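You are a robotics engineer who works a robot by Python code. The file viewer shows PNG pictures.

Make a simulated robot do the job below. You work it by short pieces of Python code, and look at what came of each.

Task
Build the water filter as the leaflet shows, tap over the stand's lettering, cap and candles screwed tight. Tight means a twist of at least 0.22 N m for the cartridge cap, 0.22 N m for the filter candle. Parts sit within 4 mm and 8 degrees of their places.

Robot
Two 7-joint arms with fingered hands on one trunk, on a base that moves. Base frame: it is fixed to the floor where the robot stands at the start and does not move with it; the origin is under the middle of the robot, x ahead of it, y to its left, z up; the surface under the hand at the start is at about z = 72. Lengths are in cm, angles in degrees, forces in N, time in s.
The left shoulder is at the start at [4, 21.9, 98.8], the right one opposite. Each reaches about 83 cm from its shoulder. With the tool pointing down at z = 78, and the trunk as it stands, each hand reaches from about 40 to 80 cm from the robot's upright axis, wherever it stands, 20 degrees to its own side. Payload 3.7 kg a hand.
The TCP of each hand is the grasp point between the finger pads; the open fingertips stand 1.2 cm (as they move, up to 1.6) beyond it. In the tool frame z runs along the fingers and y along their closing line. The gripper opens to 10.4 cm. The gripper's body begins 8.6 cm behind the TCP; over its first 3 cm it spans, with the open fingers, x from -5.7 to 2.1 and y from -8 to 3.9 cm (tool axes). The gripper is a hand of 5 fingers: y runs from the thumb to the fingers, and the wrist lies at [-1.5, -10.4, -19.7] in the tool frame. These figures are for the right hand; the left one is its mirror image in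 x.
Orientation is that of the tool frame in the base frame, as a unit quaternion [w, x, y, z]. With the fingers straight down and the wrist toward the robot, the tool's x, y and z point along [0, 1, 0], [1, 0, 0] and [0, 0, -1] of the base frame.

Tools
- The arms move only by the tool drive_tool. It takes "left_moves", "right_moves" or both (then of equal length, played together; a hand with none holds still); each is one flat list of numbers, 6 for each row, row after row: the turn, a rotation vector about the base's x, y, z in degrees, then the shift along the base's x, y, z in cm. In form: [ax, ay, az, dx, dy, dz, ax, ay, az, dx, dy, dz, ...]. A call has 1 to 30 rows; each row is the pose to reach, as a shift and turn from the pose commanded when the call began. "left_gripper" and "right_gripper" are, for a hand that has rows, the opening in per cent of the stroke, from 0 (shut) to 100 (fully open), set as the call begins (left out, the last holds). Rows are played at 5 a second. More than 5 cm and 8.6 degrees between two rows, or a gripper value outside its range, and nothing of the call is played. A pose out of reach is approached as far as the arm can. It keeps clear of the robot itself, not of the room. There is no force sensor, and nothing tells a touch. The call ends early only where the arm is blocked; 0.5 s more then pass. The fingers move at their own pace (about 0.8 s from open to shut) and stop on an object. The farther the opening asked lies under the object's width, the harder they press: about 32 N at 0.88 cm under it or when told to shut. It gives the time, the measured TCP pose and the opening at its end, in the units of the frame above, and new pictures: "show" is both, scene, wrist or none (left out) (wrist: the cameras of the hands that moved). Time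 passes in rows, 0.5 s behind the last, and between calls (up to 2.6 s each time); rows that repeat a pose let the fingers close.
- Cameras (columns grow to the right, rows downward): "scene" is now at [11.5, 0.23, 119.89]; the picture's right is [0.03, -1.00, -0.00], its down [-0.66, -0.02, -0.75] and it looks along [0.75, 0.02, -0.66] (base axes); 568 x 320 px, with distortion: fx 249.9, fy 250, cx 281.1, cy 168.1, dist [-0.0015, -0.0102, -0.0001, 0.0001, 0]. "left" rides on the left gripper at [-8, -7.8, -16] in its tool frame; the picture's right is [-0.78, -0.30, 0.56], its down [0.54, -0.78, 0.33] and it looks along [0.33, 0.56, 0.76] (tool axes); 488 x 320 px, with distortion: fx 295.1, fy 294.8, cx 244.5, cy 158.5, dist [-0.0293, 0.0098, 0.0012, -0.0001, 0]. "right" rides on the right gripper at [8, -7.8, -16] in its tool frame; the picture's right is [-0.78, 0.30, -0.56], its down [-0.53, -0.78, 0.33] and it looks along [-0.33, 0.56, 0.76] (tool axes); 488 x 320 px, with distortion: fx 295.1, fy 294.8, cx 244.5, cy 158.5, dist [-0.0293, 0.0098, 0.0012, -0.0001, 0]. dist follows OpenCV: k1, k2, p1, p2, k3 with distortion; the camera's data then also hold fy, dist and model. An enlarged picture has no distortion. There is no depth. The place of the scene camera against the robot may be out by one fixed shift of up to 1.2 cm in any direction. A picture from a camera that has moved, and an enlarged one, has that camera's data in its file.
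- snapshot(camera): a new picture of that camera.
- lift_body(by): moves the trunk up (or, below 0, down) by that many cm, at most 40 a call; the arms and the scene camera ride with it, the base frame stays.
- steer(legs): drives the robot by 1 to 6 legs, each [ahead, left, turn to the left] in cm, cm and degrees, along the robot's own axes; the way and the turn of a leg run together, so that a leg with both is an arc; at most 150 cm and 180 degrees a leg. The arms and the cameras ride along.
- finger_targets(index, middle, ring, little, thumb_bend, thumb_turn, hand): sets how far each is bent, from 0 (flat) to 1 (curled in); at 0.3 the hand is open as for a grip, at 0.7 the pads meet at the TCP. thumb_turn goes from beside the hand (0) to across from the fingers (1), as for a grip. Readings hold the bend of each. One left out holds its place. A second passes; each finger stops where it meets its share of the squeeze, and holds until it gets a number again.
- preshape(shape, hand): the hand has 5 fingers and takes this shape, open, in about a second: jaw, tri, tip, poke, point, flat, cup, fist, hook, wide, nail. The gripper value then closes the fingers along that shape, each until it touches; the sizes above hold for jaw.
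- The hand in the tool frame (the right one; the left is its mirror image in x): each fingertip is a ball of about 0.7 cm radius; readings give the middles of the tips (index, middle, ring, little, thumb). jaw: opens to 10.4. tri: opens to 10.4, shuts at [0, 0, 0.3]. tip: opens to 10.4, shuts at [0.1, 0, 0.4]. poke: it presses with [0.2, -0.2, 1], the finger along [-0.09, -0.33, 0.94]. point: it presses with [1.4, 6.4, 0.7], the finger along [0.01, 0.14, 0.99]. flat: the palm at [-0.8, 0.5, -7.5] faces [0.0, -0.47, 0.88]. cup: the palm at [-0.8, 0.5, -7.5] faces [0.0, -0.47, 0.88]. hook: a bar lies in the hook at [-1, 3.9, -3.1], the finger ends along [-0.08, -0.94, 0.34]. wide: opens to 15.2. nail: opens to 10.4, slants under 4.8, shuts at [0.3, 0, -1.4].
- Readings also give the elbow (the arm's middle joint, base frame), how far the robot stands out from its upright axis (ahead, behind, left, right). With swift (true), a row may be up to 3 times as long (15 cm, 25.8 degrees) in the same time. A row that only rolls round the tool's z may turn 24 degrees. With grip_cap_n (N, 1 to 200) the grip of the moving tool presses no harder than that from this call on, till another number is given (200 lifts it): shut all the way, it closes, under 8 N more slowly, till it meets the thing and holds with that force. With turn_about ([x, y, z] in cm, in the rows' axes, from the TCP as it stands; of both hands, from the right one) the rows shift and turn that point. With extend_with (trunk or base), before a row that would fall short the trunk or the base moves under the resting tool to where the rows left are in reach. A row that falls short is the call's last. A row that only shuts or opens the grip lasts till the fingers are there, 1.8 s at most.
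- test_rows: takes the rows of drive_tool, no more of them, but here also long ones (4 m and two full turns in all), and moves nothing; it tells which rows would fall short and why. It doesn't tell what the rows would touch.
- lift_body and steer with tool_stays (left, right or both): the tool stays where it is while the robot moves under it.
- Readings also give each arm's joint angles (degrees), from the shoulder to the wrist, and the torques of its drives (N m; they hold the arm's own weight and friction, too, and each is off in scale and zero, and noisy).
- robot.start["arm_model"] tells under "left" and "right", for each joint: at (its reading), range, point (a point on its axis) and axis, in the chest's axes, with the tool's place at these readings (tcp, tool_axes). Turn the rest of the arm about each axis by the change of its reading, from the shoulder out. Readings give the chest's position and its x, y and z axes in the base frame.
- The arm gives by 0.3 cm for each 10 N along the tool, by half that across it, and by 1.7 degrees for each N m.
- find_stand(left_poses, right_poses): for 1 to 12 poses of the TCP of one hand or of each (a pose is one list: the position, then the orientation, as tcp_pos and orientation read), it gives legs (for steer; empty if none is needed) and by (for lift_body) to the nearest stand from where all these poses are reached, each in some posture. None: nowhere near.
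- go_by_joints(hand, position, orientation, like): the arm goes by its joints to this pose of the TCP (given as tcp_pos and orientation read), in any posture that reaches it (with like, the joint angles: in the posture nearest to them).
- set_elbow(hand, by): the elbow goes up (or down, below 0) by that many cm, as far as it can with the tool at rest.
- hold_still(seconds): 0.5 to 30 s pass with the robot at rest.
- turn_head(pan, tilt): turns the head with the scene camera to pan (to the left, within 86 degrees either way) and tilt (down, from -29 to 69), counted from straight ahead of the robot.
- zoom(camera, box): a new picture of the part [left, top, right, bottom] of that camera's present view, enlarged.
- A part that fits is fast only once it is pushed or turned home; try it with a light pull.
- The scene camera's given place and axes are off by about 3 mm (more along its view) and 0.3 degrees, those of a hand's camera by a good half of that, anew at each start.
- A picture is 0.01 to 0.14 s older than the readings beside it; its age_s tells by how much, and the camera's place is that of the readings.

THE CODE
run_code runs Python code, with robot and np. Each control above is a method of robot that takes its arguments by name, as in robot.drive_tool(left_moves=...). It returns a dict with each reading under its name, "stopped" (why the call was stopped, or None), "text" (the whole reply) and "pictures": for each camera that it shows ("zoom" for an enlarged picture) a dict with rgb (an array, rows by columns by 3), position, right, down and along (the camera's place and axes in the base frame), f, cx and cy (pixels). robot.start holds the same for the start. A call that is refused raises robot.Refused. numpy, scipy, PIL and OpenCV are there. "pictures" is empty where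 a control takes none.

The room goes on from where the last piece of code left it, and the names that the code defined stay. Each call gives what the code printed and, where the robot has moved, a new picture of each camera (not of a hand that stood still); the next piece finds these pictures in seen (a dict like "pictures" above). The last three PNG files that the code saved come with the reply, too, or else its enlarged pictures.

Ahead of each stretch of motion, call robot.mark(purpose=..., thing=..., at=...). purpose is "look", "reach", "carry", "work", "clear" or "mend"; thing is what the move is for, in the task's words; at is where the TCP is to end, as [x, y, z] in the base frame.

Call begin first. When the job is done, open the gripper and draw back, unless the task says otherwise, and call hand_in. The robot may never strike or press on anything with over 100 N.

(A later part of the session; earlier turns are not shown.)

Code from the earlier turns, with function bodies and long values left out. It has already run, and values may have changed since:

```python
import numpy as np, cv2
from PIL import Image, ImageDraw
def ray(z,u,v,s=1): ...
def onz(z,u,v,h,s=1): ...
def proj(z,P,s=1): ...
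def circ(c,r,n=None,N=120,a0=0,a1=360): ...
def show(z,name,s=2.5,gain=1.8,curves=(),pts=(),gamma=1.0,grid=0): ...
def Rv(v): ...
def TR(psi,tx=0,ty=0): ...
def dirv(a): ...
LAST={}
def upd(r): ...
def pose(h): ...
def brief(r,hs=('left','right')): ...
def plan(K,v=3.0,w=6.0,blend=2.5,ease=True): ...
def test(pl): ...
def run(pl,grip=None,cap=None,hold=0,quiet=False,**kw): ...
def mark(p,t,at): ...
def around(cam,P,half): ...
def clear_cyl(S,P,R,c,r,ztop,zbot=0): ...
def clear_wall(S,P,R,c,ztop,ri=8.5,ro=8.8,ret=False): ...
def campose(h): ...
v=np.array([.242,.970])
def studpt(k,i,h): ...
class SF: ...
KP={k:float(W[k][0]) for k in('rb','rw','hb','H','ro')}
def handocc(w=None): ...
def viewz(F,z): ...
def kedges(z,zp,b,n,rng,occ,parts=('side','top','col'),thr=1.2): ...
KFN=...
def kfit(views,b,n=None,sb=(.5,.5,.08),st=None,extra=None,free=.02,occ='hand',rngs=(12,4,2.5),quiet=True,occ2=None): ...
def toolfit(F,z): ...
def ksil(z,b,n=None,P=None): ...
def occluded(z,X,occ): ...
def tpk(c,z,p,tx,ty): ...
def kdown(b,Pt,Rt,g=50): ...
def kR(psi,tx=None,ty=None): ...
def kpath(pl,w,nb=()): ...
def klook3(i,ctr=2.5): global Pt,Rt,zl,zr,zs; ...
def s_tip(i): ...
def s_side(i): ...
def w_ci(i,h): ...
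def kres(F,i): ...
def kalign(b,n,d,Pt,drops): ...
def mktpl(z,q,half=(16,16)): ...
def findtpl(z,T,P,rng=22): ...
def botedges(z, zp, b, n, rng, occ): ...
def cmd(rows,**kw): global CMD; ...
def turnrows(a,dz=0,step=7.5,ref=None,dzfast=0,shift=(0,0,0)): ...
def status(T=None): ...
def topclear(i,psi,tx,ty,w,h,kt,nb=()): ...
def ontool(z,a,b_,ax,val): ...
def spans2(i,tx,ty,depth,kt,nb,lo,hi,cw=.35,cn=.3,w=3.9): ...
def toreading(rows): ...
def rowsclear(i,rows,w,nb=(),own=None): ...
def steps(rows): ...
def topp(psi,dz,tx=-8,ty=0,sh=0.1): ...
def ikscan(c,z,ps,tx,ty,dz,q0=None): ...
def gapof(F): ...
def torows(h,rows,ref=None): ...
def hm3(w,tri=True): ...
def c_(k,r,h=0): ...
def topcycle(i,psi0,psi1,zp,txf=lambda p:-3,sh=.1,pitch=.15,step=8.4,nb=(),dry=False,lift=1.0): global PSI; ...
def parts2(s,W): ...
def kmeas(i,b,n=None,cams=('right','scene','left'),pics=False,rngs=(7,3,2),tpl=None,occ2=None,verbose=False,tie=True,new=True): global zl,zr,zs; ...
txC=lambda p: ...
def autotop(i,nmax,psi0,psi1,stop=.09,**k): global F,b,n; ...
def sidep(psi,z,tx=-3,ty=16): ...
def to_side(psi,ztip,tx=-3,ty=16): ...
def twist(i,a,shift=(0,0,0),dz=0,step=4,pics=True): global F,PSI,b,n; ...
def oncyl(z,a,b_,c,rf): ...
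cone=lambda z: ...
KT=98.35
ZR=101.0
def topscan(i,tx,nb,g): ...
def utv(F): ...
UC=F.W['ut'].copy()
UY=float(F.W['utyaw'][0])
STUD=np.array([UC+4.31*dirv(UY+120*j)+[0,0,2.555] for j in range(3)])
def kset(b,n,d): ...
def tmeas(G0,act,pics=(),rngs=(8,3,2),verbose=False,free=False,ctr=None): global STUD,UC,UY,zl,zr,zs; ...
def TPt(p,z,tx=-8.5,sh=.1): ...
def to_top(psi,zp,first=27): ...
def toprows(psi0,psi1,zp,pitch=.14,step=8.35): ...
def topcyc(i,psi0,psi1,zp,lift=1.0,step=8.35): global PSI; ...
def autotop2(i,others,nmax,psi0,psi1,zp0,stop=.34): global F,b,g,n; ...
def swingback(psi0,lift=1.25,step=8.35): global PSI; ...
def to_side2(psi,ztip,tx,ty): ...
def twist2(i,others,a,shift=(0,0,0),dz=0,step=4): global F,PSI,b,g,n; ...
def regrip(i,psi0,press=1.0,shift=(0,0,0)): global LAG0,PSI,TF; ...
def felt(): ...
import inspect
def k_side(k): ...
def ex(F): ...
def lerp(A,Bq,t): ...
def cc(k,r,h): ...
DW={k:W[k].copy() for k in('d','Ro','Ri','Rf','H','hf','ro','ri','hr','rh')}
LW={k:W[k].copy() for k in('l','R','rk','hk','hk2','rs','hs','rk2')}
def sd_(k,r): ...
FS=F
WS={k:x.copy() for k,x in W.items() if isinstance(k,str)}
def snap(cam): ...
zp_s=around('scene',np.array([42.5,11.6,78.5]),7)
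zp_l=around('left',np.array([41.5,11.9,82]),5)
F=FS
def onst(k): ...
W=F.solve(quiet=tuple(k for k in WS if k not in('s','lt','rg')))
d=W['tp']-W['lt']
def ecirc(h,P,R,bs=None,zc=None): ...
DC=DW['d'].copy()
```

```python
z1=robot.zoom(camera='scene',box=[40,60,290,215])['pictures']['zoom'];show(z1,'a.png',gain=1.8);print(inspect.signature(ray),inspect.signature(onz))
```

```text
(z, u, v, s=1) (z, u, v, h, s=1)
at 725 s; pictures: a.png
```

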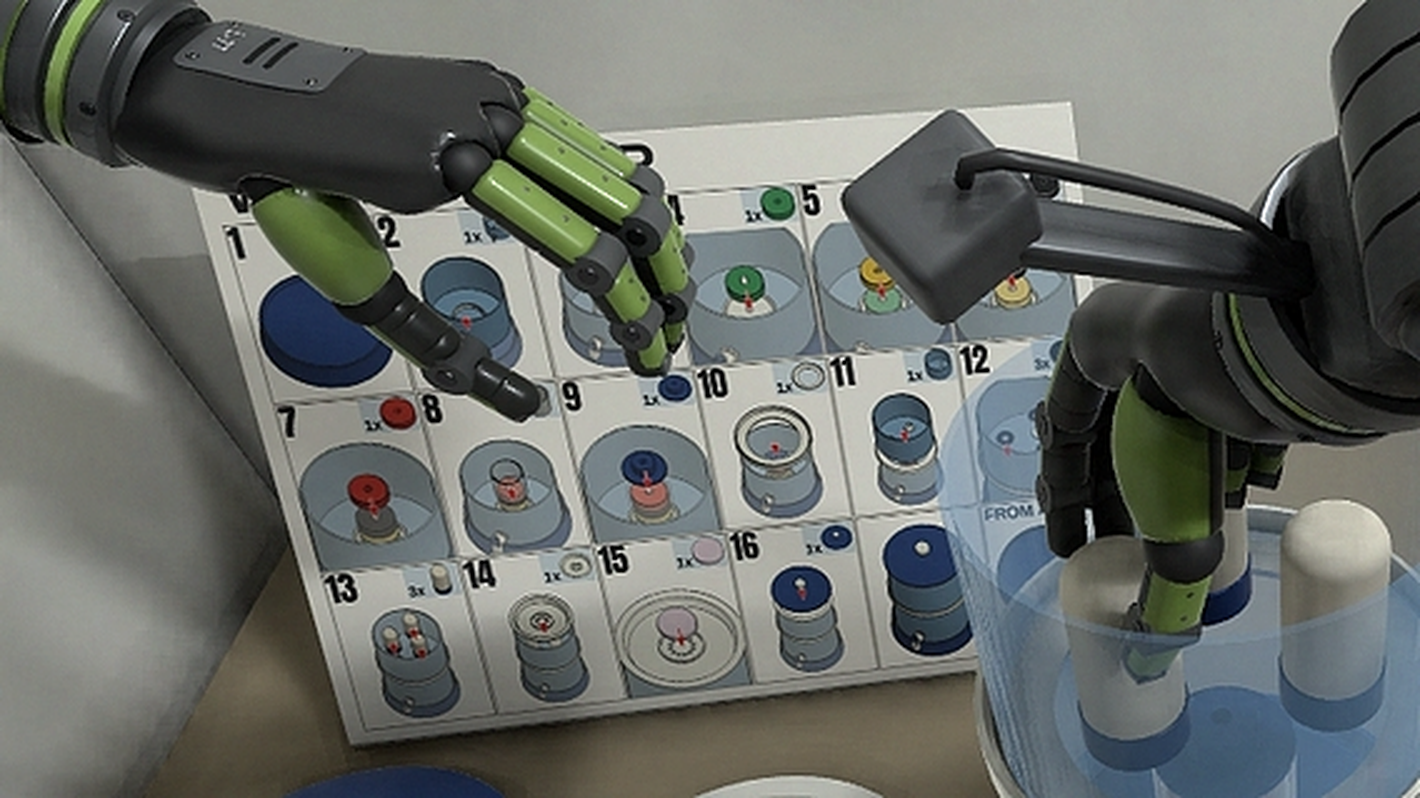

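```python
BL=onz(z1,351,745,72.1,2.5);BR=onz(z1,970,672,72.1,2.5);e=(BR-BL)/np.linalg.norm(BR-BL);print(BL,BR,e)
r_=ray(z1,192,192,2.5);r_=r_[1] if isinstance(r_,tuple) else r_;C_=z1['position'];t=((BL-C_)@e)/(r_@e);TL=C_+t*r_;print(TL)
upv=(TL-BL)/np.linalg.norm(TL-BL);nl=np.cross(e,upv);nl*=np.sign(nl@[-1,0,0]);print('normal',nl,'lean',np.degrees(np.arccos(upv[2])))
r_=ray(z1,1070,101,2.5);r_=r_[1] if isinstance(r_,tuple) else r_;TRc=C_+r_*((BL-C_)@nl)/(r_@nl);print('TR',TRc,(TRc-BL)@e,(TRc-BL)@upv)
LFW,LFH=(TRc-BL)@e,(TRc-BL)@upv
def leafd(X):
    a=np.clip((X-BL)@e_L,0,LFW);b_=np.clip((X-BL)@up_L,0,LFH);return np.linalg.norm(X-(BL+a[...,None]*e_L+b_[...,None]*up_L),axis=-1)
e_L,up_L=e,upv
def hmod(h,w):
    S=np.vstack([hm3(w),[[-1.5,-10.4,-19.7,6.],[-1.2,-7,-14,4.6],[8,-7.8,-17,3.2]]])
    if h=='left': S=S*[-1,1,1,1]
    return S
def clr(h,P,R,w=3.6):
    S=hmod(h,w);X=P+S[:,:3]@R.T
    return dict(leaf=round(float((leafd(X)-S[:,3]).min()),1),stack=round(float(min(clear_cyl(S,P,R,UC,9.5,ZR),clear_cyl(S,P,R,UC,10.05,77))),1),knob=round(float(clear_cyl(S,P,R,LW['l'],1.8,77)),1),lid=round(float(clear_cyl(S,P,R,LW['l'],9.3,73.6)),1))
for az in (30,40,50): print('left',az,clr('left',DC+8.65*dirv(az)+[0,0,2.],TR(az+180,0,0)))
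for az in (190,200,210,220): print('right',az,clr('right',DC+8.65*dirv(az)+[0,0,2.],TR(az+180,0,0)))
print(clr('left',*pose('left')))
```

```text
[82.73 52.69 72.1 ] [74.28 20.76 72.1 ] [-0.26 -0.97  0.  ]
[96.7  48.99 97.21]
normal [-0.84  0.22  0.5 ] lean 29.917121634930652
TR [86.52  7.73 98.45] 42.48682985721663 30.3994851160828
left 30 {'leaf': 7.0, 'stack': 14.0, 'knob': 9.4, 'lid': 2.7}
left 40 {'leaf': 9.0, 'stack': 14.5, 'knob': 7.6, 'lid': 1.2}
left 50 {'leaf': 10.5, 'stack': 14.9, 'knob': 6.3, 'lid': 0.1}
right 190 {'leaf': 19.6, 'stack': 5.5, 'knob': 20.7, 'lid': 13.8}
right 200 {'leaf': 19.1, 'stack': 2.3, 'knob': 21.3, 'lid': 14.3}
right 210 {'leaf': 18.6, 'stack': -1.0, 'knob': 21.8, 'lid': 14.8}
right 220 {'leaf': 18.0, 'stack': -4.4, 'knob': 22.0, 'lid': 14.9}
{'leaf': 17.8, 'stack': 11.3, 'knob': 26.7, 'lid': 25.9}
at 725 s; pictures: none, as the robot has not moved
```

```python
def rp(c,az,z,R=8.65,tx=0,ty=0): return np.array([c[0],c[1],z])+R*dirv(az),TR(az+180,tx,ty)
P,R=pose('right');Pl,Rl=pose('left')
ER=rp(UC,250,100.55,ty=0);EL=rp(UC,70,100.55,ty=0)
def up_(E,dz): return (E[0]+[0,0,dz],E[1])
K={'right':[(P+[0,0,2.6],R),(P+[0,-1.5,5.4],TR(10,-1,11)),(ER[0]+[.5,2.5,3.4],TR(60,0,2)),up_(ER,2.2),ER],
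   'left':[(Pl+[-1,-1,1.6],Rl),(Pl+[-4,-3.5,3.8],TR(-109,-14,0)),(EL[0]+[1.8,1.5,3.6],TR(-110,-2,0)),up_(EL,2.2),EL]}
pl=plan(K,v=2.6,w=7,blend=1.5);print(len(pl['right']),test(pl)[:300])
Sr=hm3(3.7);Sl=Sr*[-1,1,1,1]
print('R',rowsclear(0,pl['right'],3.7,[1,2],own=KT));print('L',[round(float(clear_wall(Sl,p,q,UC,ZR)),1) for p,q in pl['left']])
print([round(float(ecirc('left',p,q)[2]),0) for p,q in pl['left']])
```

```text
14 every row is in reach
left fingertips at the last pose, as now bent (base frame): [[55.0, 17.1, 100.1], [56.6, 16.5, 100.1], [58.1, 16.0, 100.5], [59.4, 15.2, 101.7], [57.5, 22.5, 100.2]]
right fingertips at the last pose, as now bent (base frame): [[50.7, 6.4, 100.1], [52.3, 5.8, 100.2], [52.7, 2.0
R [-0.1, 1.3, 2.8, 3.5, 3.8, 3.6, 3.2, 2.6, 2.1, 1.7, 1.5, 1.5, 1.6, 1.2]
L [11.6, 10.3, 8.5, 7.0, 5.9, 4.9, 3.9, 3.1, 2.4, 2.1, 1.8, 1.6, 1.6, 1.6]
[70.0, 70.0, 70.0, 70.0, 70.0, 69.0, 69.0, 69.0, 68.0, 67.0, 67.0, 66.0, 66.0, 67.0]
at 725 s; pictures: scene
```

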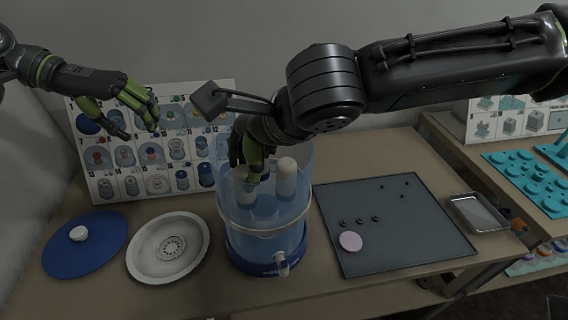

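```python
mark('mend','upper tank',EL[0]);r=upd(robot.preshape(shape='tri',hand='left'));brief(r,['left'])
Pl,Rl=pose('left');K['left'][0]=(Pl+[-1,-1,1.6],Rl);pl=plan(K,v=2.6,w=7,blend=1.5)
mark('mend','upper tank',ER[0]);r=run(pl,grip={'left':38})
print(LAST['left_elbow'],np.array(LAST['left_elbow'][:2])@v,LAST['left_gripper_width'],LAST['right_gripper_width'])
zr=around('right',ER[0],9);zl=around('left',EL[0],9);zs=around('scene',np.r_[UC[:2],97],16)
for z,nm in((zr,'a'),(zl,'b'),(zs,'c')): show(z,nm+'.png',curves=[circ(np.r_[UC[:2],ZR],8.79),circ(np.r_[UC[:2],ZR],8.5)],gain=2.2)
```

```text
t 725.9 stopped None base [12.31, 26.43, -14.2] chest [12.53, 26.5, 106.68]
  left [68.91 30.76 99.68] z [-0.11 -0.32 -0.94] psi -109.2 w 9.77 bend [0.3, 0.3, 0.92, 0.93, 0.34, 0.97] q [76.8, 34.7, -42.6, 61.5, 115.1, -97.7, -62.0]
t 729.9 stopped None base [12.31, 26.43, -14.2] chest [12.6, 26.31, 106.85]
  right [ 50.56   3.49 100.38] z [ 0.  0. -1.] psi 70.0 w 4.29 bend [0.54, 0.53, 0.95, 0.97, 0.53, 1.0] q [105.4, 51.2, -85.1, 103.3, 121.9, -71.6, -30.6]
  left [ 56.54  19.47 100.56] z [ 0.  0. -1.] psi -109.9 w 3.95 bend [0.55, 0.55, 0.95, 0.96, 0.55, 1.0] q [83.7, 26.9, -54.4, 91.2, 104.1, -91.0, -29.2]
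[53.1, 52.3, 104.46] 63.581199999999995 3.95 4.29
at 730 s; pictures: scene, right, left, a.png, b.png, c.png
```

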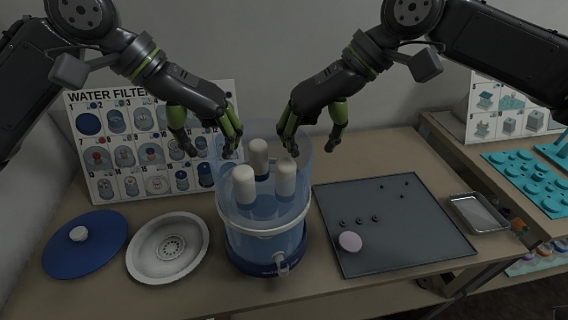

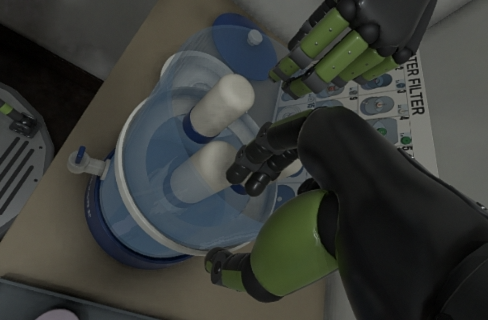

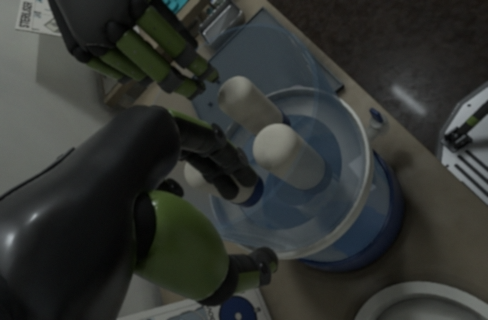

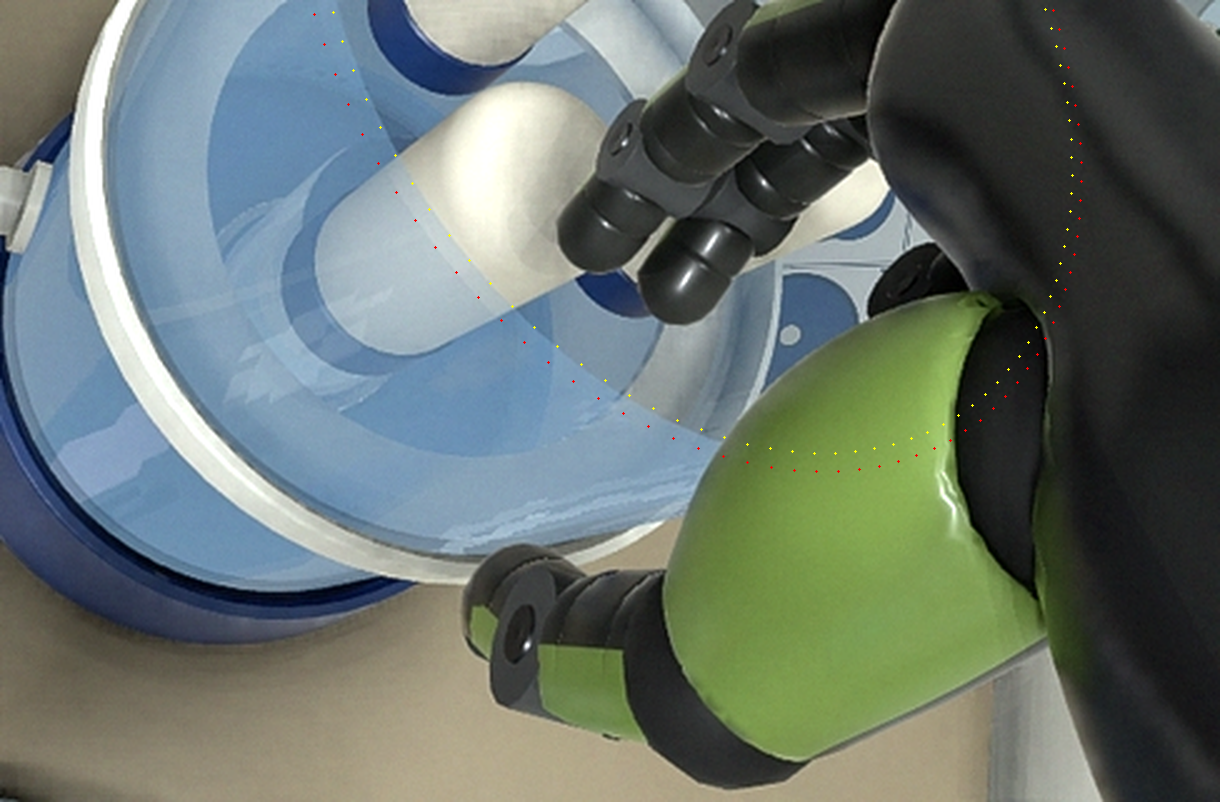

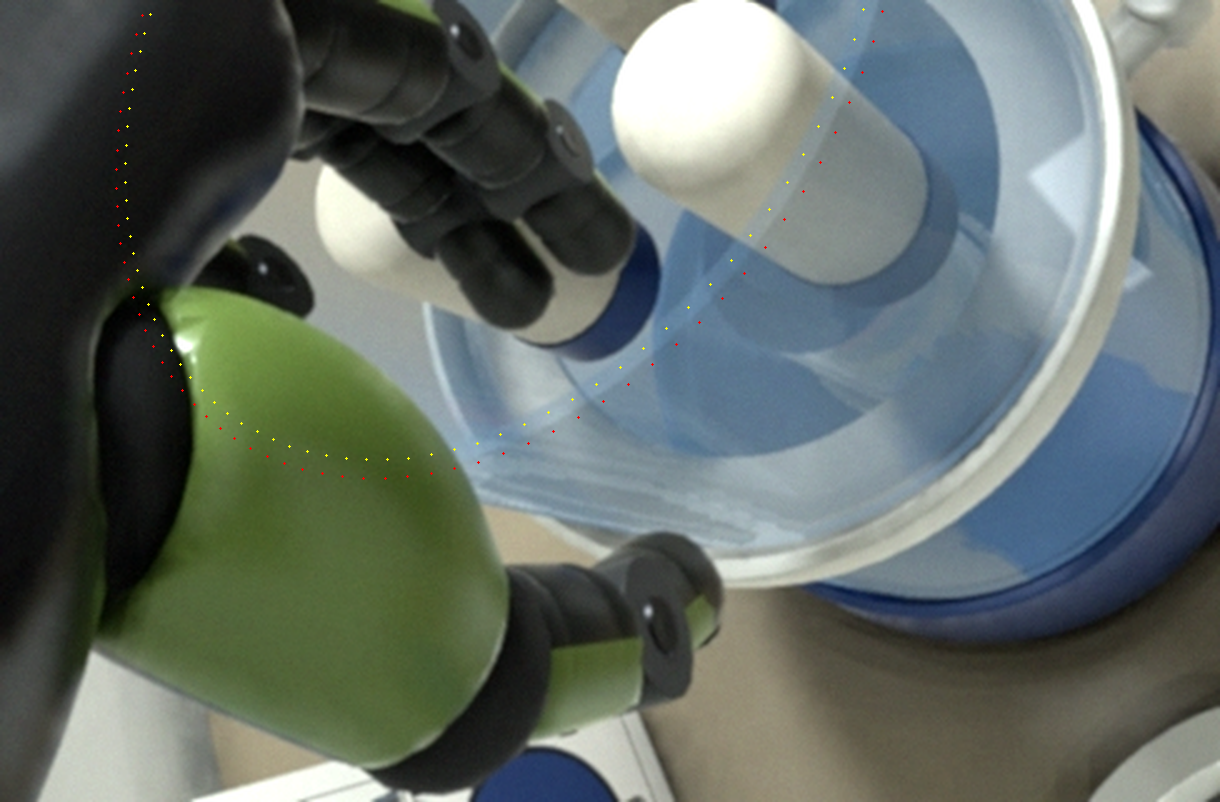

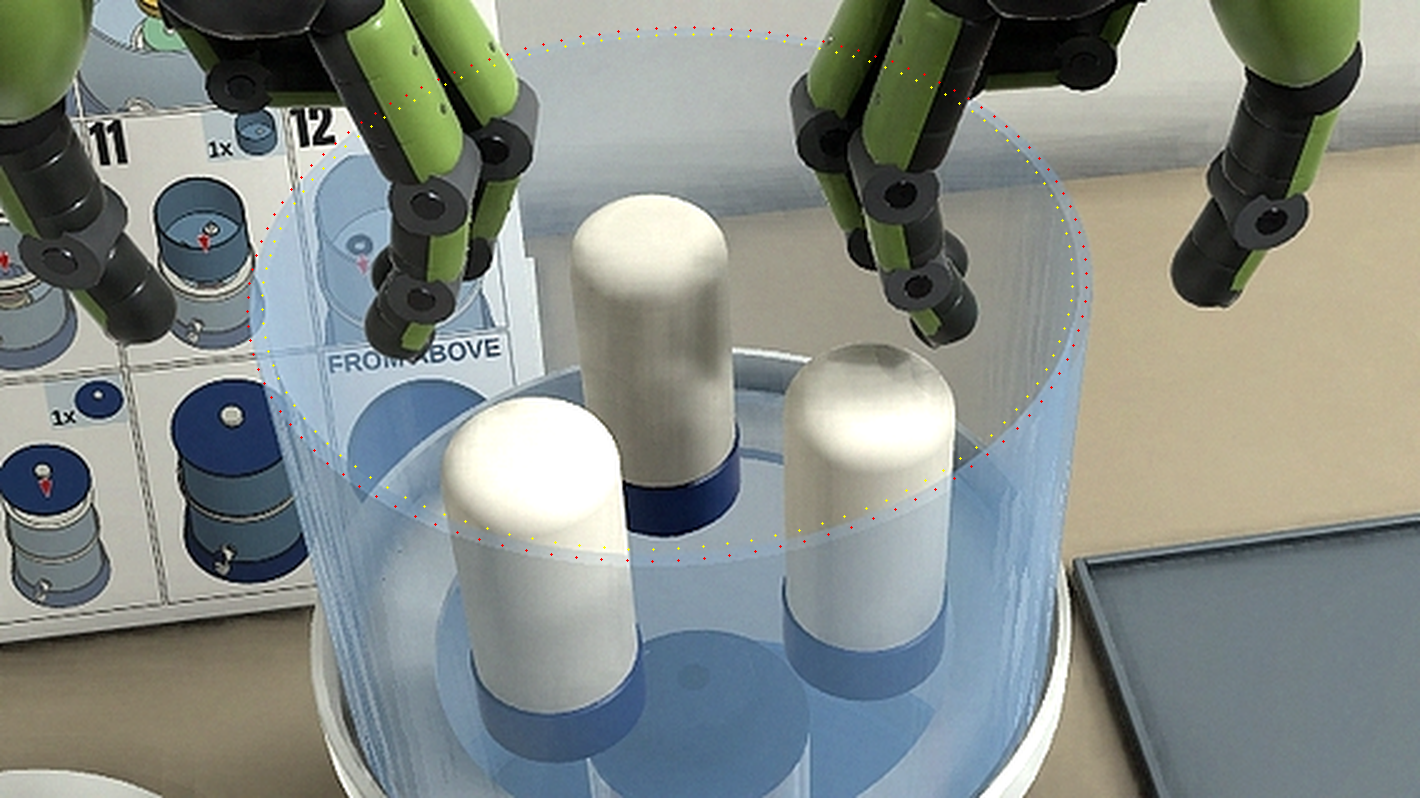

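```python
from scipy.ndimage import map_coordinates as mc
def edge_at(im,a,d,rng,pol=0):
    s=np.arange(-rng-1,rng+1.01,.1);nn=np.array([-d[1],d[0]]);pr=0
    for k in(-1.5,0,1.5):
        X=a+k*d+s[:,None]*nn;pr=pr+np.array([mc(im[...,c],[X[:,1],X[:,0]],order=1,mode='nearest') for c in range(3)]).T/3
    gr=np.linalg.norm(pr[10:]-pr[:-10],axis=1);s2=s[5:-5];j=gr.argmax()
    return a+s2[j]*nn,gr[j],0<j<len(s2)-1
def allocc():
    o=[]
    for h in('right','left'):
        P_,R_=pose(h);S=np.vstack([hm3(max(LAST[h+'_gripper_width'],.3)),[[-1.5,-10.4,-19.7,6.]]])*([-1,1,1,1] if h=='left' else 1);o.append(np.c_[P_+S[:,:3]@R_.T,S[:,3]+.35])
    return np.vstack(o)
def vis(C_,X,occ):
    d=X-C_;L=np.linalg.norm(d);d=d/L;t=(occ[:,:3]-C_)@d;m=(t>1)&(t<L);return not (np.linalg.norm(occ[m,:3]-C_-t[m,None]*d,axis=1)<occ[m,3]).any()
def cedges(z,zp,c,r,n,rng,occ,face='front',thr=2.5,N=72,fm=.15):
    im=cv2.GaussianBlur(z['rgb'].astype(np.float32),(0,0),.7);H_,W_=im.shape[:2];X=circ(c,r,n,N=N+1)[:-1];X2=circ(c,r,n,N=N+1,a0=.5,a1=360.5)[:-1];C_=zp['position'];o=[]
    for x,x2 in zip(X,X2):
        f=(x-c)@(C_-x)/r/np.linalg.norm((C_-x)[:2])
        if (face=='front' and f<fm) or (face=='back' and f>-fm) or (x-C_)@zp['along']<3 or not vis(C_,x,occ): continue
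        a=proj(zp,x)[0];d=proj(zp,x2)[0]-a;d/=np.linalg.norm(d)
        if not(rng+3<a[0]<W_-rng-4 and rng+3<a[1]<H_-rng-4): continue
        q,gs,ok=edge_at(im,a,d,rng)
        if ok and gs>thr: o.append(q)
    return np.array(o).reshape(-1,2)
GEO=dict(Rb=10.02,Rt=9.48,Rti=9.09,Hs=4.86,Rg=9.49,Rgi=9.13,Hg=1.47,Rin=6.62,hin=.32)
ST=dict(s=WS['s'].copy(),rg=WS['rg'].copy())
def stack(views,pics=True,rngs=(4,2.5,1.8),extra=None,candles=True,occ2=None):
    global UC,UY,STUD
    occ=allocc();occ=occ if occ2 is None else np.vstack([occ,occ2]);tap=np.array([[x,12.4,z,1.7] for x in(41.7,43,44.5) for z in(78.5,80,81.5,83)]);F0=None;W=dict(s=ST['s'],rg=ST['rg'],**{k:np.array([x]) for k,x in GEO.items()})
    bs={j:np.r_[STUD[j][:2],UC[2]+1.09] for j in range(3)};import io,contextlib
    for it,rng in enumerate(rngs):
        F=SF();F.var('s',ST['s'],[.15,.15,.05]);F.var('rg',ST['rg'],[.4,.4,.06]);utv(F);F.S['utyaw'][:]=6;F.S['ut'][:]=[.4,.4,.3]
        for k,x in GEO.items(): F.var(k,x,.03)
        for k in KP: F.var(k,KP[k],.015)
        E={}
        if candles:
            for j in range(3): F.var('k%d'%j,[*bs[j],0,0],np.array([.5,.5,.3,.3,.3]))
            F.xtra=lambda W:np.array([x for j in range(3) for x in((W['k%d'%j][:3]-studpt('ut',j,1.09)(W))/.015)])
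        for z in views:
            zp=z if F0 is None else viewz(F0,z);e=[]
            kocc=np.array([[*(bs[m]+[0,0,h]),2.05] for m in range(3) for h in np.arange(1,7.1,.75)])
            for nm,fn,face,oc_ in(('sb',cc('s','Rb',0),'front',np.vstack([occ,tap])),('rb',cc('rg','Rg',0),'front',occ),('ri',cc('rg','Rgi','Hg'),'front',occ),('rin',cc('rg','Rin','hin'),'all',np.vstack([occ,kocc]))):
                c,r_,n_=fn(W)
                if nm=='sb':
                    oc_=np.vstack([oc_]+[np.c_[circ(W['rg']+[0,0,.7],8.7,N=60),np.full(60,1.05)]])
                if nm=='rin':
                    if not candles: continue
                    oc_=np.vstack([oc_,np.c_[circ(W['rg']+[0,0,.8],9.3,N=90),np.full(90,.8)]])
                q=cedges(z,zp,c,r_,n_,rng,oc_,face)
                if len(q)>3: F.add(z,'ci',q,fn,sig=.7*max(1,len(q)/8)**.5,name=nm,sc=1);e.append(q)
            if candles:
                for j in range(3):
                    oth=np.array([[*(bs[m]+[0,0,h]),1.9] for m in range(3) if m!=j for h in np.arange(1,7.1,.75)])
                    for k,q in kedges(z,zp,bs[j],None,rng+(2 if it==0 else 0),np.vstack([occ,oth,np.c_[circ(W['rg']+[0,0,.8],9.3,N=90),np.full(90,.8)]]),('side','col')).items():
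                        if len(q)>2: F.add(z,KFN[k][0],q,KFN[k][1]('k%d'%j),sig=(.5 if k=='col' else .8)*max(1,len(q)/8)**.5,name=k+str(j),sc=1);e.append(q)
            if extra: e+=extra(F,z,zp,W,rng,occ)
            E[id(z)]=e
        with contextlib.redirect_stdout(io.StringIO()): W=F.solve(quiet=tuple(KP))
        if candles: bs={j:W['k%d'%j][:3] for j in range(3)}
        F0=F
    ST['rg']=W['rg'].copy()
    if candles: UC=W['ut'].copy();UY=float(W['utyaw'][0]);STUD=np.array([UC+4.31*dirv(UY+120*j)+[0,0,2.555] for j in range(3)])
    print('stand',W['s'],'ring-stand',W['rg']-W['s'],'upper-stand',W['ut']-W['s'],'upper-ring z %.2f'%(W['ut'][2]-W['rg'][2]),'yaw %.1f'%W['utyaw'][0],'cost %.0f'%(sum((p**2).sum() for p in F.parts(W))/2))
    if pics:
        for z,nm in zip(views,'abc'):
            show(viewz(F,z),nm+'.png',gain=2.2);im=np.array(Image.open(nm+'.png'))
            for q in E[id(z)]:
                for p in q: cv2.circle(im,(int((p[0]+.5)*2.5),int((p[1]+.5)*2.5)),3,(0,255,0),1)
            Image.fromarray(im).save(nm+'.png')
    return F
def sviews(): return [around('scene',np.r_[UC[:2]-[2,0],85.5],29),around('right',np.r_[UC[:2],88],20),around('left',np.r_[UC[:2],88],20)]
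VV=sviews();F=stack(VV)
for h,z in(('right',VV[1]),('left',VV[2])):
    P_,R_=toolfit(F,z);print(h,P_,'R',np.hypot(*(P_-UC)[:2]))
```

```text
stand [53.79 11.64 72.09] ring-stand [-0.07 -0.03 16.53] upper-stand [-0.21 -0.1  16.91] upper-ring z 0.38 yaw 110.4 cost 37
right [ 50.57   3.52 100.55] R 8.570480250715407
left [ 50.67   3.5  100.47] R 8.558804916630152
at 730 s; pictures: a.png, b.png, c.png
```

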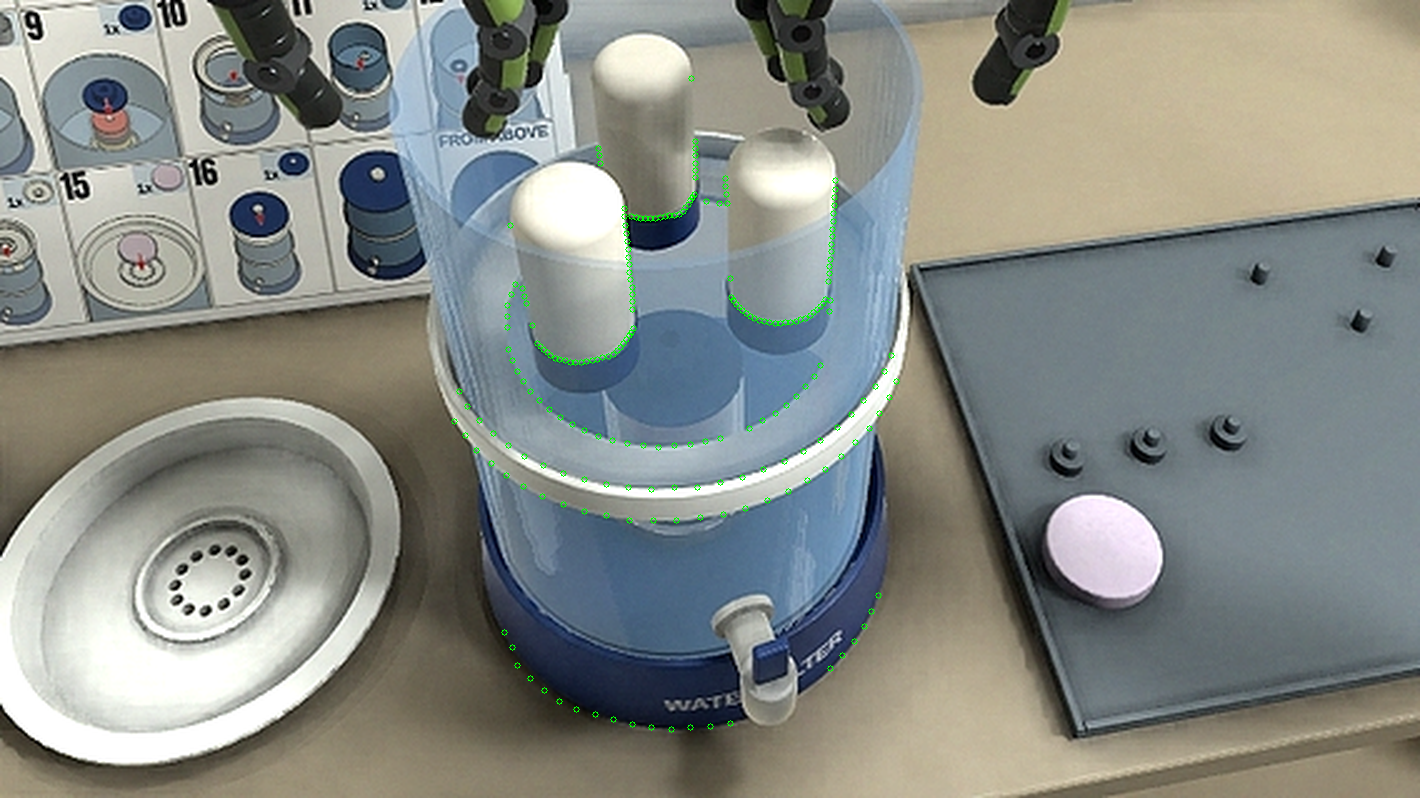

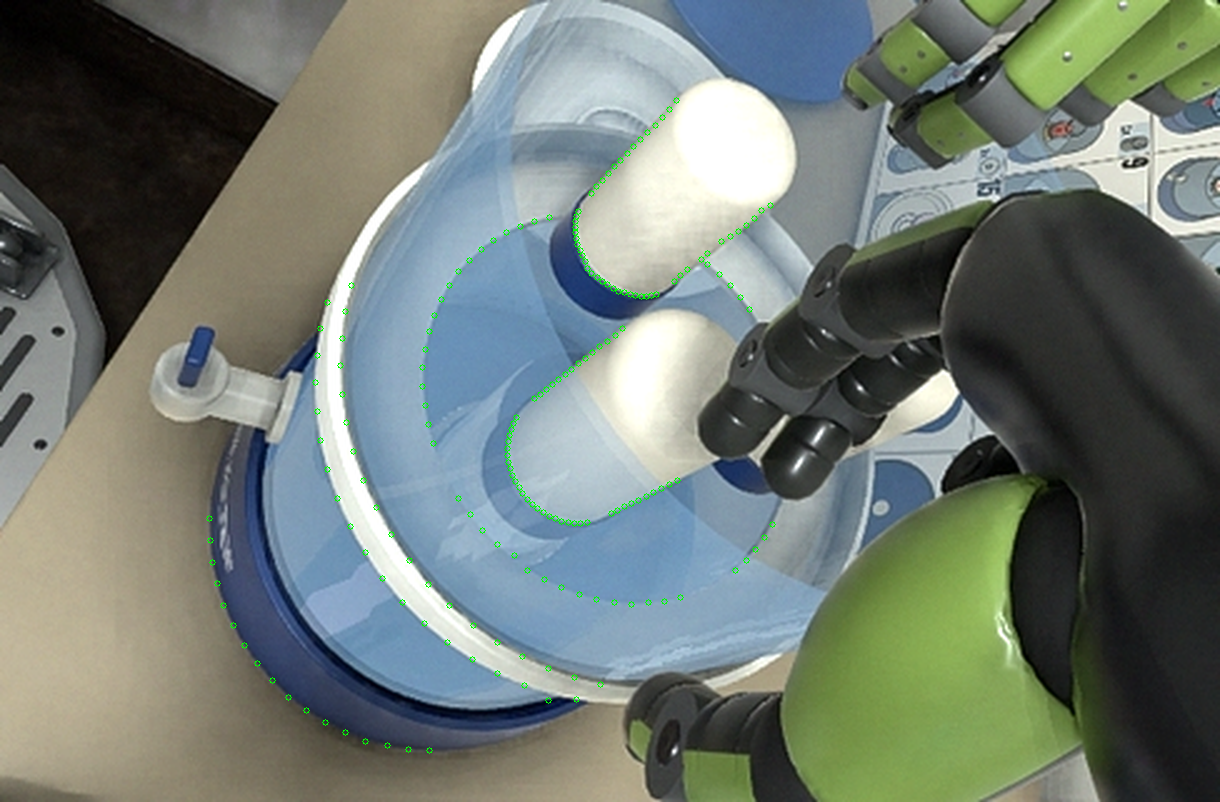

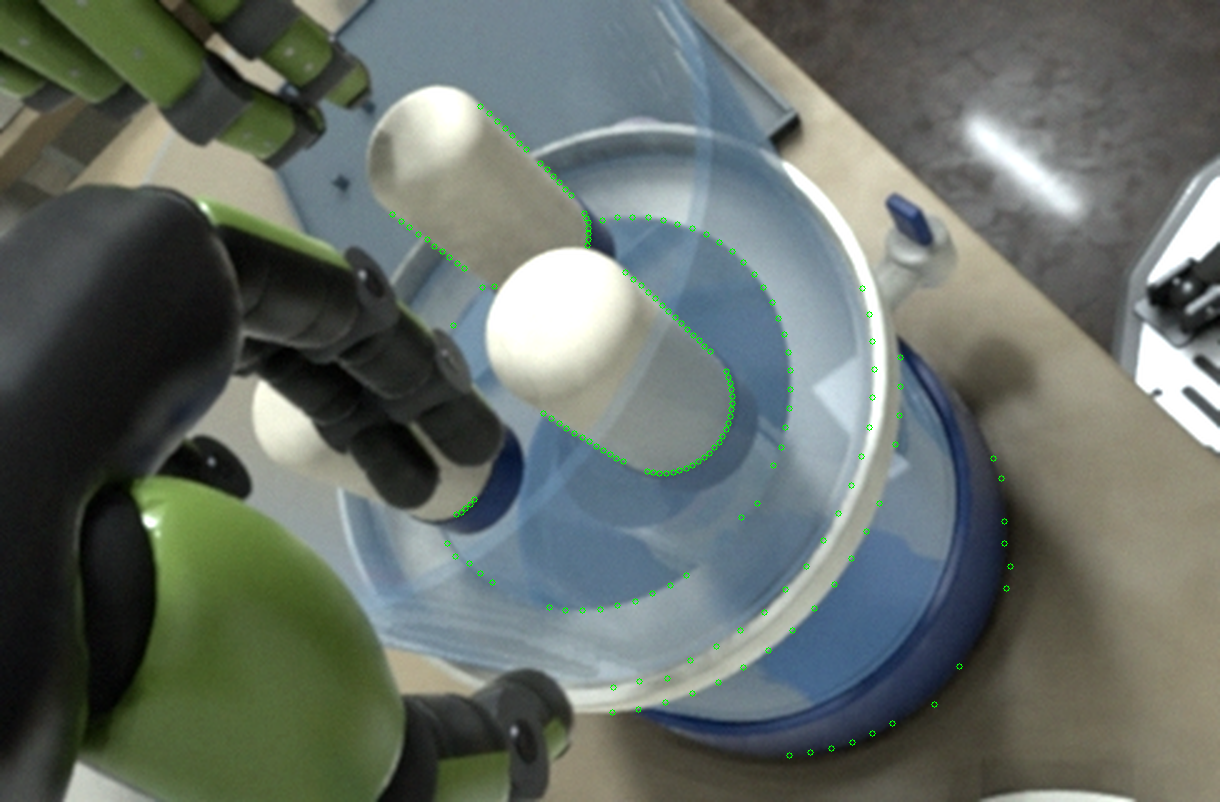

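```python
def toolv(F,z,h):
    zz=viewz(F,z);A=np.array([z['right'],z['down'],z['along']]).T;B=np.array([zz['right'],zz['down'],zz['along']]).T;Q=B@A.T;P_,R_=campose(h)
    return zz['position']+Q@(P_-z['position']),Q@R_
PH={h:toolv(F,z,h)[0] for h,z in(('right',VV[1]),('left',VV[2]))};print(PH,{h:np.hypot(*(p-UC)[:2]).round(2) for h,p in PH.items()})
def both(c,rows,ph=None,**kw):
    """rows: (yaw, shift) of a body held by both hands, turning about c"""
    ph=PH if ph is None else ph;a={}
    for h in('right','left'): a[h+'_moves']=[float(x) for y,d in rows for x in(0,0,y,*((Rv([0,0,y])-np.eye(3))@(ph[h]-c)+np.array(d,float)))]
    r=upd(robot.drive_tool(**a,**kw));brief(r,['right','left']);return r
cor={h:float(np.clip(8.65-np.hypot(*(p-UC)[:2]),-.3,.3))*np.r_[(p-UC)[:2],0]/8.65 for h,p in PH.items()};print(cor)
mark('mend','upper tank',PH['right'])
r=upd(robot.drive_tool(**{h+'_moves':[float(x) for x in[0,0,0,*cor[h]]*4] for h in cor},left_gripper=0,right_gripper=0,grip_cap_n=14));brief(r,['right','left'])
PH={h:PH[h]+cor[h] for h in PH};print(LAST['right_fingertips'],LAST['left_fingertips'])
F=stack(sviews(),pics=False)
```

```text
{'right': array([ 50.57,   3.52, 100.55]), 'left': array([ 56.49,  19.62, 100.55])} {'right': np.float64(8.57), 'left': np.float64(8.59)}
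{'right': array([-0.03, -0.07,  0.  ]), 'left': array([0.02, 0.06, 0.  ])}
t 732.6 stopped None base [12.31, 26.43, -14.2] chest [12.6, 26.31, 106.85]
  right [ 50.54   3.44 100.42] z [ 0.    0.01 -1.  ] psi 70.0 w 0.0 bend [0.7, 0.7, 1.0, 1.0, 0.7, 1.0] q [105.4, 51.3, -85.0, 103.2, 122.0, -71.6, -30.7]
  left [ 56.54  19.45 100.53] z [ 0.  0. -1.] psi -109.9 w 0.02 bend [0.7, 0.7, 1.0, 1.0, 0.7, 1.0] q [83.6, 26.9, -54.4, 91.2, 104.2, -91.0, -29.3]
[[0.81, 0.67, 0.32], [-0.96, 0.58, 0.39], [-2.52, -0.7, -6.2], [-3.64, -0.61, -6.82], [-0.08, -0.65, 0.19]] [[-0.82, 0.6, 0.37], [0.76, 0.6, 0.33], [2.48, -0.71, -6.17], [3.64, -0.74, -6.78], [-0.07, -0.65, 0.13]]
stand [53.8  11.59 72.08] ring-stand [-0.1   0.02 16.51] upper-stand [-0.25 -0.06 16.9 ] upper-ring z 0.39 yaw 110.4 cost 33
at 733 s; pictures: scene, right, left, 1838_zoom.png, 1840_zoom.png, 1842_zoom.png
```

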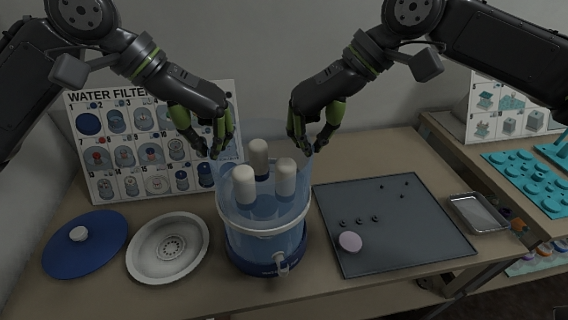

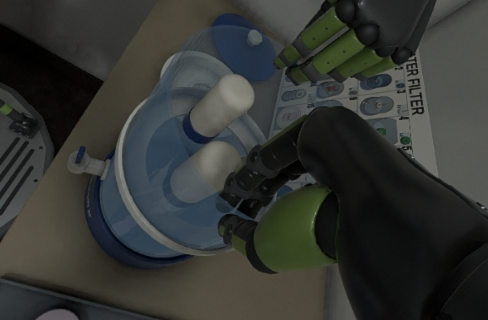

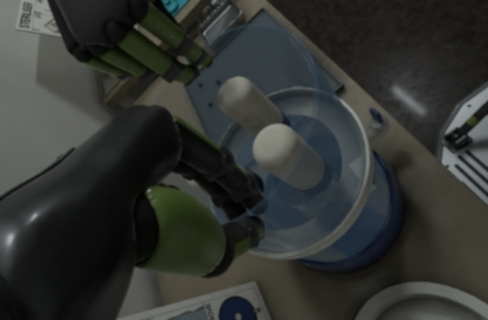

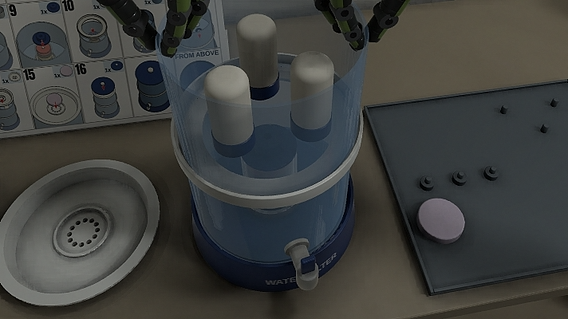

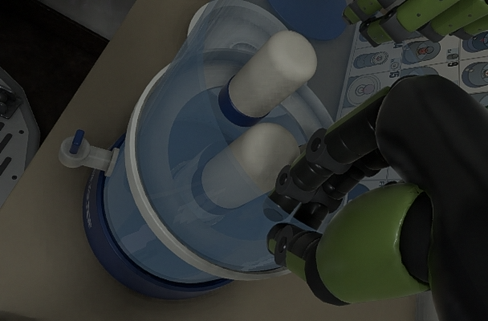

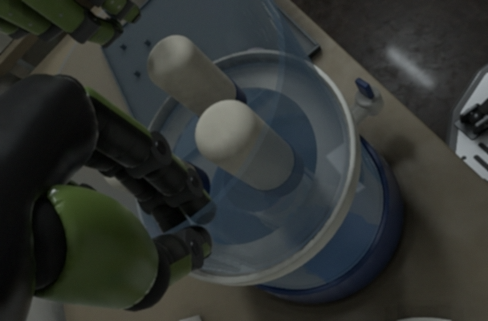

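```python
d=np.array([.22,.06,0]);a=7.2
rows=[(0,[0,0,.2]),(.5,d*.2+[0,0,.42]),(a*.35,d*.6+[0,0,.45]),(a*.7,d*.9+[0,0,.45]),(a*.95,d+[0,0,.4]),(a,d+[0,0,.2]),(a,d+[0,0,-.02])]
mark('mend','upper tank',PH['right']+[1.3,-.3,0]);both(UC,rows)
F=stack(sviews())
```

```text
t 734.4 stopped None base [12.31, 26.43, -14.2] chest [12.61, 26.3, 106.85]
  right [ 51.91   3.25 100.4 ] z [-0.  0. -1.] psi 77.3 w 0.0 bend [0.7, 0.7, 1.0, 1.0, 0.7, 1.0] q [103.3, 47.6, -83.4, 96.5, 124.8, -76.5, -40.1]
  left [ 55.6   19.97 100.66] z [-0.  0. -1.] psi -103.1 w 0.02 bend [0.7, 0.7, 1.0, 1.0, 0.7, 1.0] q [83.2, 29.6, -54.3, 97.0, 101.6, -88.2, -20.2]
stand [53.83 11.61 72.08] ring-stand [-0.1   0.02 16.49] upper-stand [-0.12 -0.03 17.02] upper-ring z 0.54 yaw 116.0 cost 89
at 734 s; pictures: scene, right, left, a.png, b.png, c.png
```

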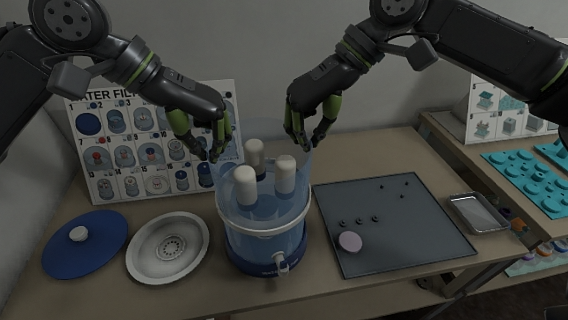

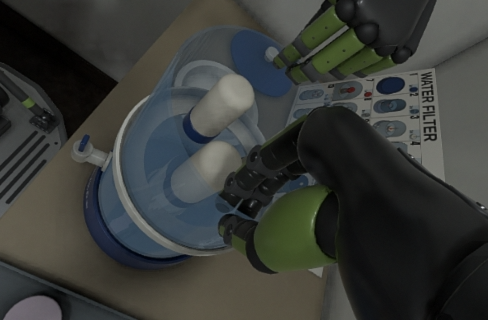

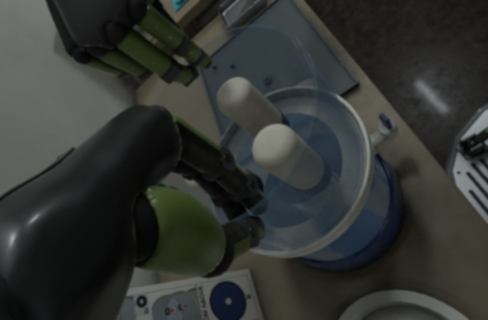

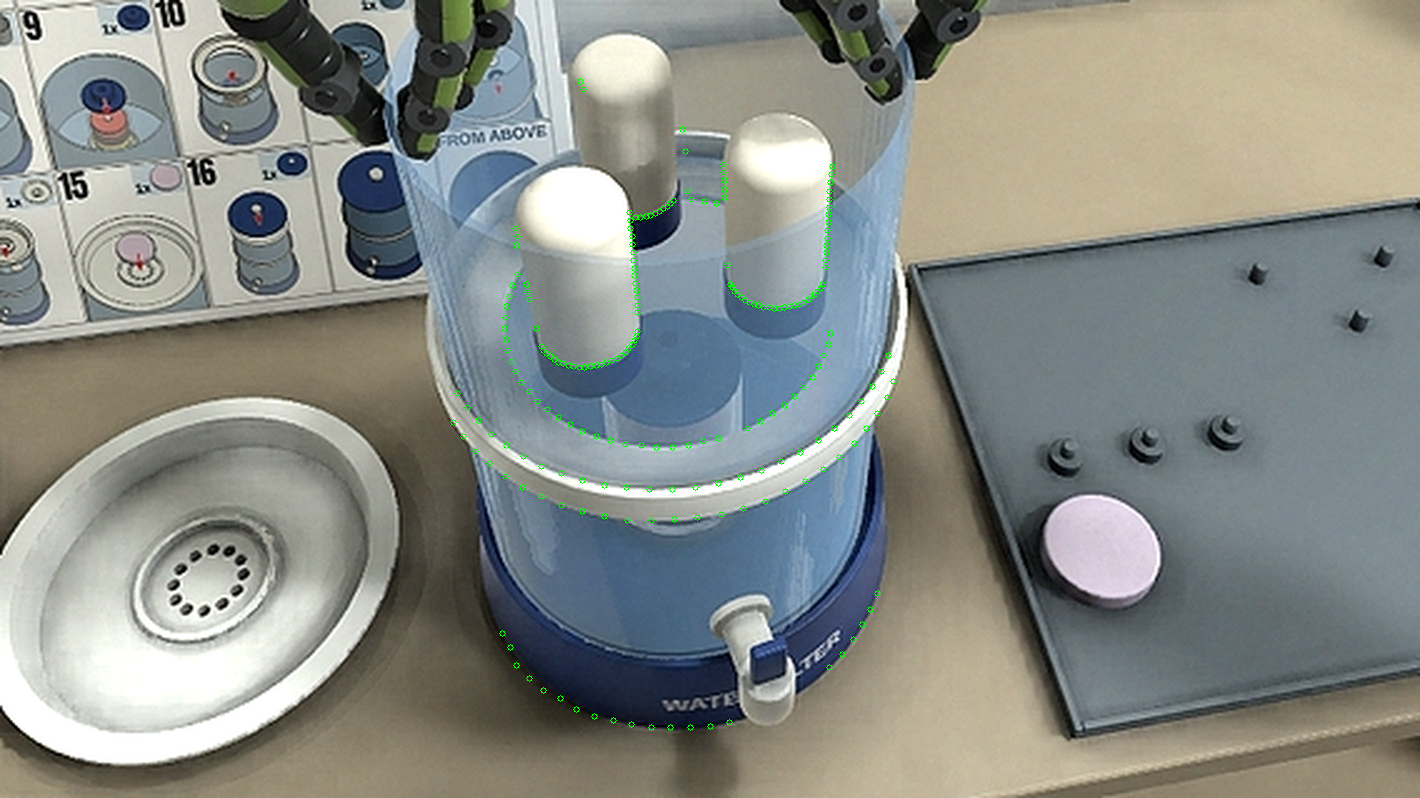

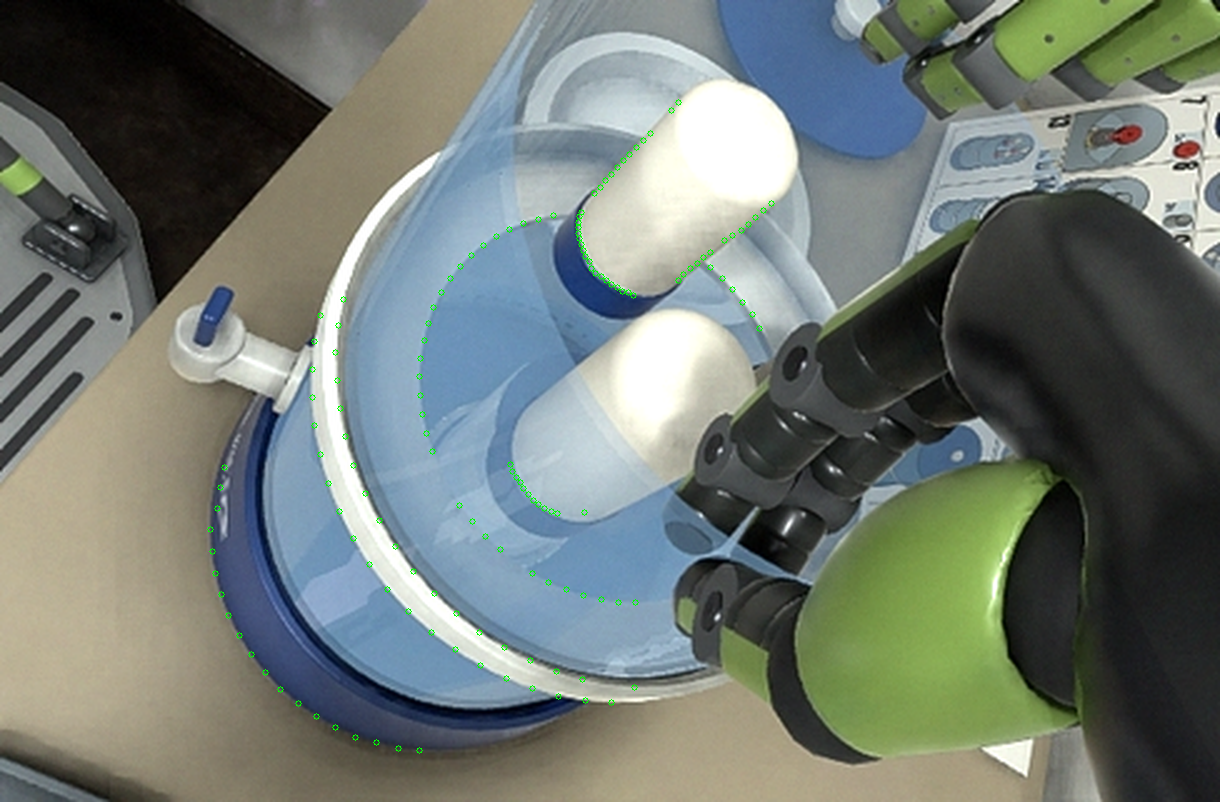

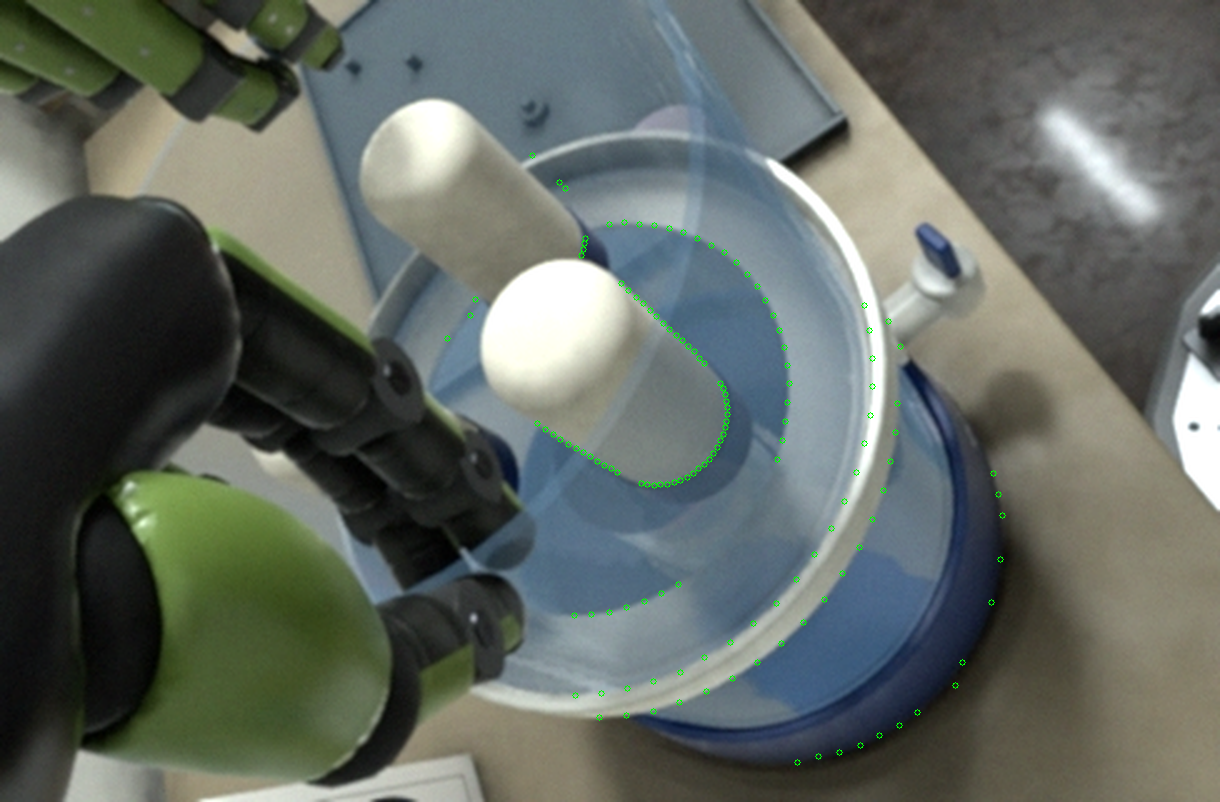

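```python
UC[2]=89.0;UY=117.5;STUD=np.array([UC+4.31*dirv(UY+120*j)+[0,0,2.555] for j in range(3)]);VV=sviews();F=stack(VV,pics=False);F=stack(VV[:],pics=False);show(VV[0],'a.png',gain=2.2)
```

```text
stand [53.8  11.64 72.08] ring-stand [-0.06 -0.02 16.47] upper-stand [ 0.04 -0.03 16.87] upper-ring z 0.40 yaw 117.9 cost 43
stand [53.8  11.64 72.08] ring-stand [-0.06 -0.02 16.45] upper-stand [ 0.05 -0.03 16.86] upper-ring z 0.40 yaw 117.9 cost 43
at 734 s; pictures: a.png
```

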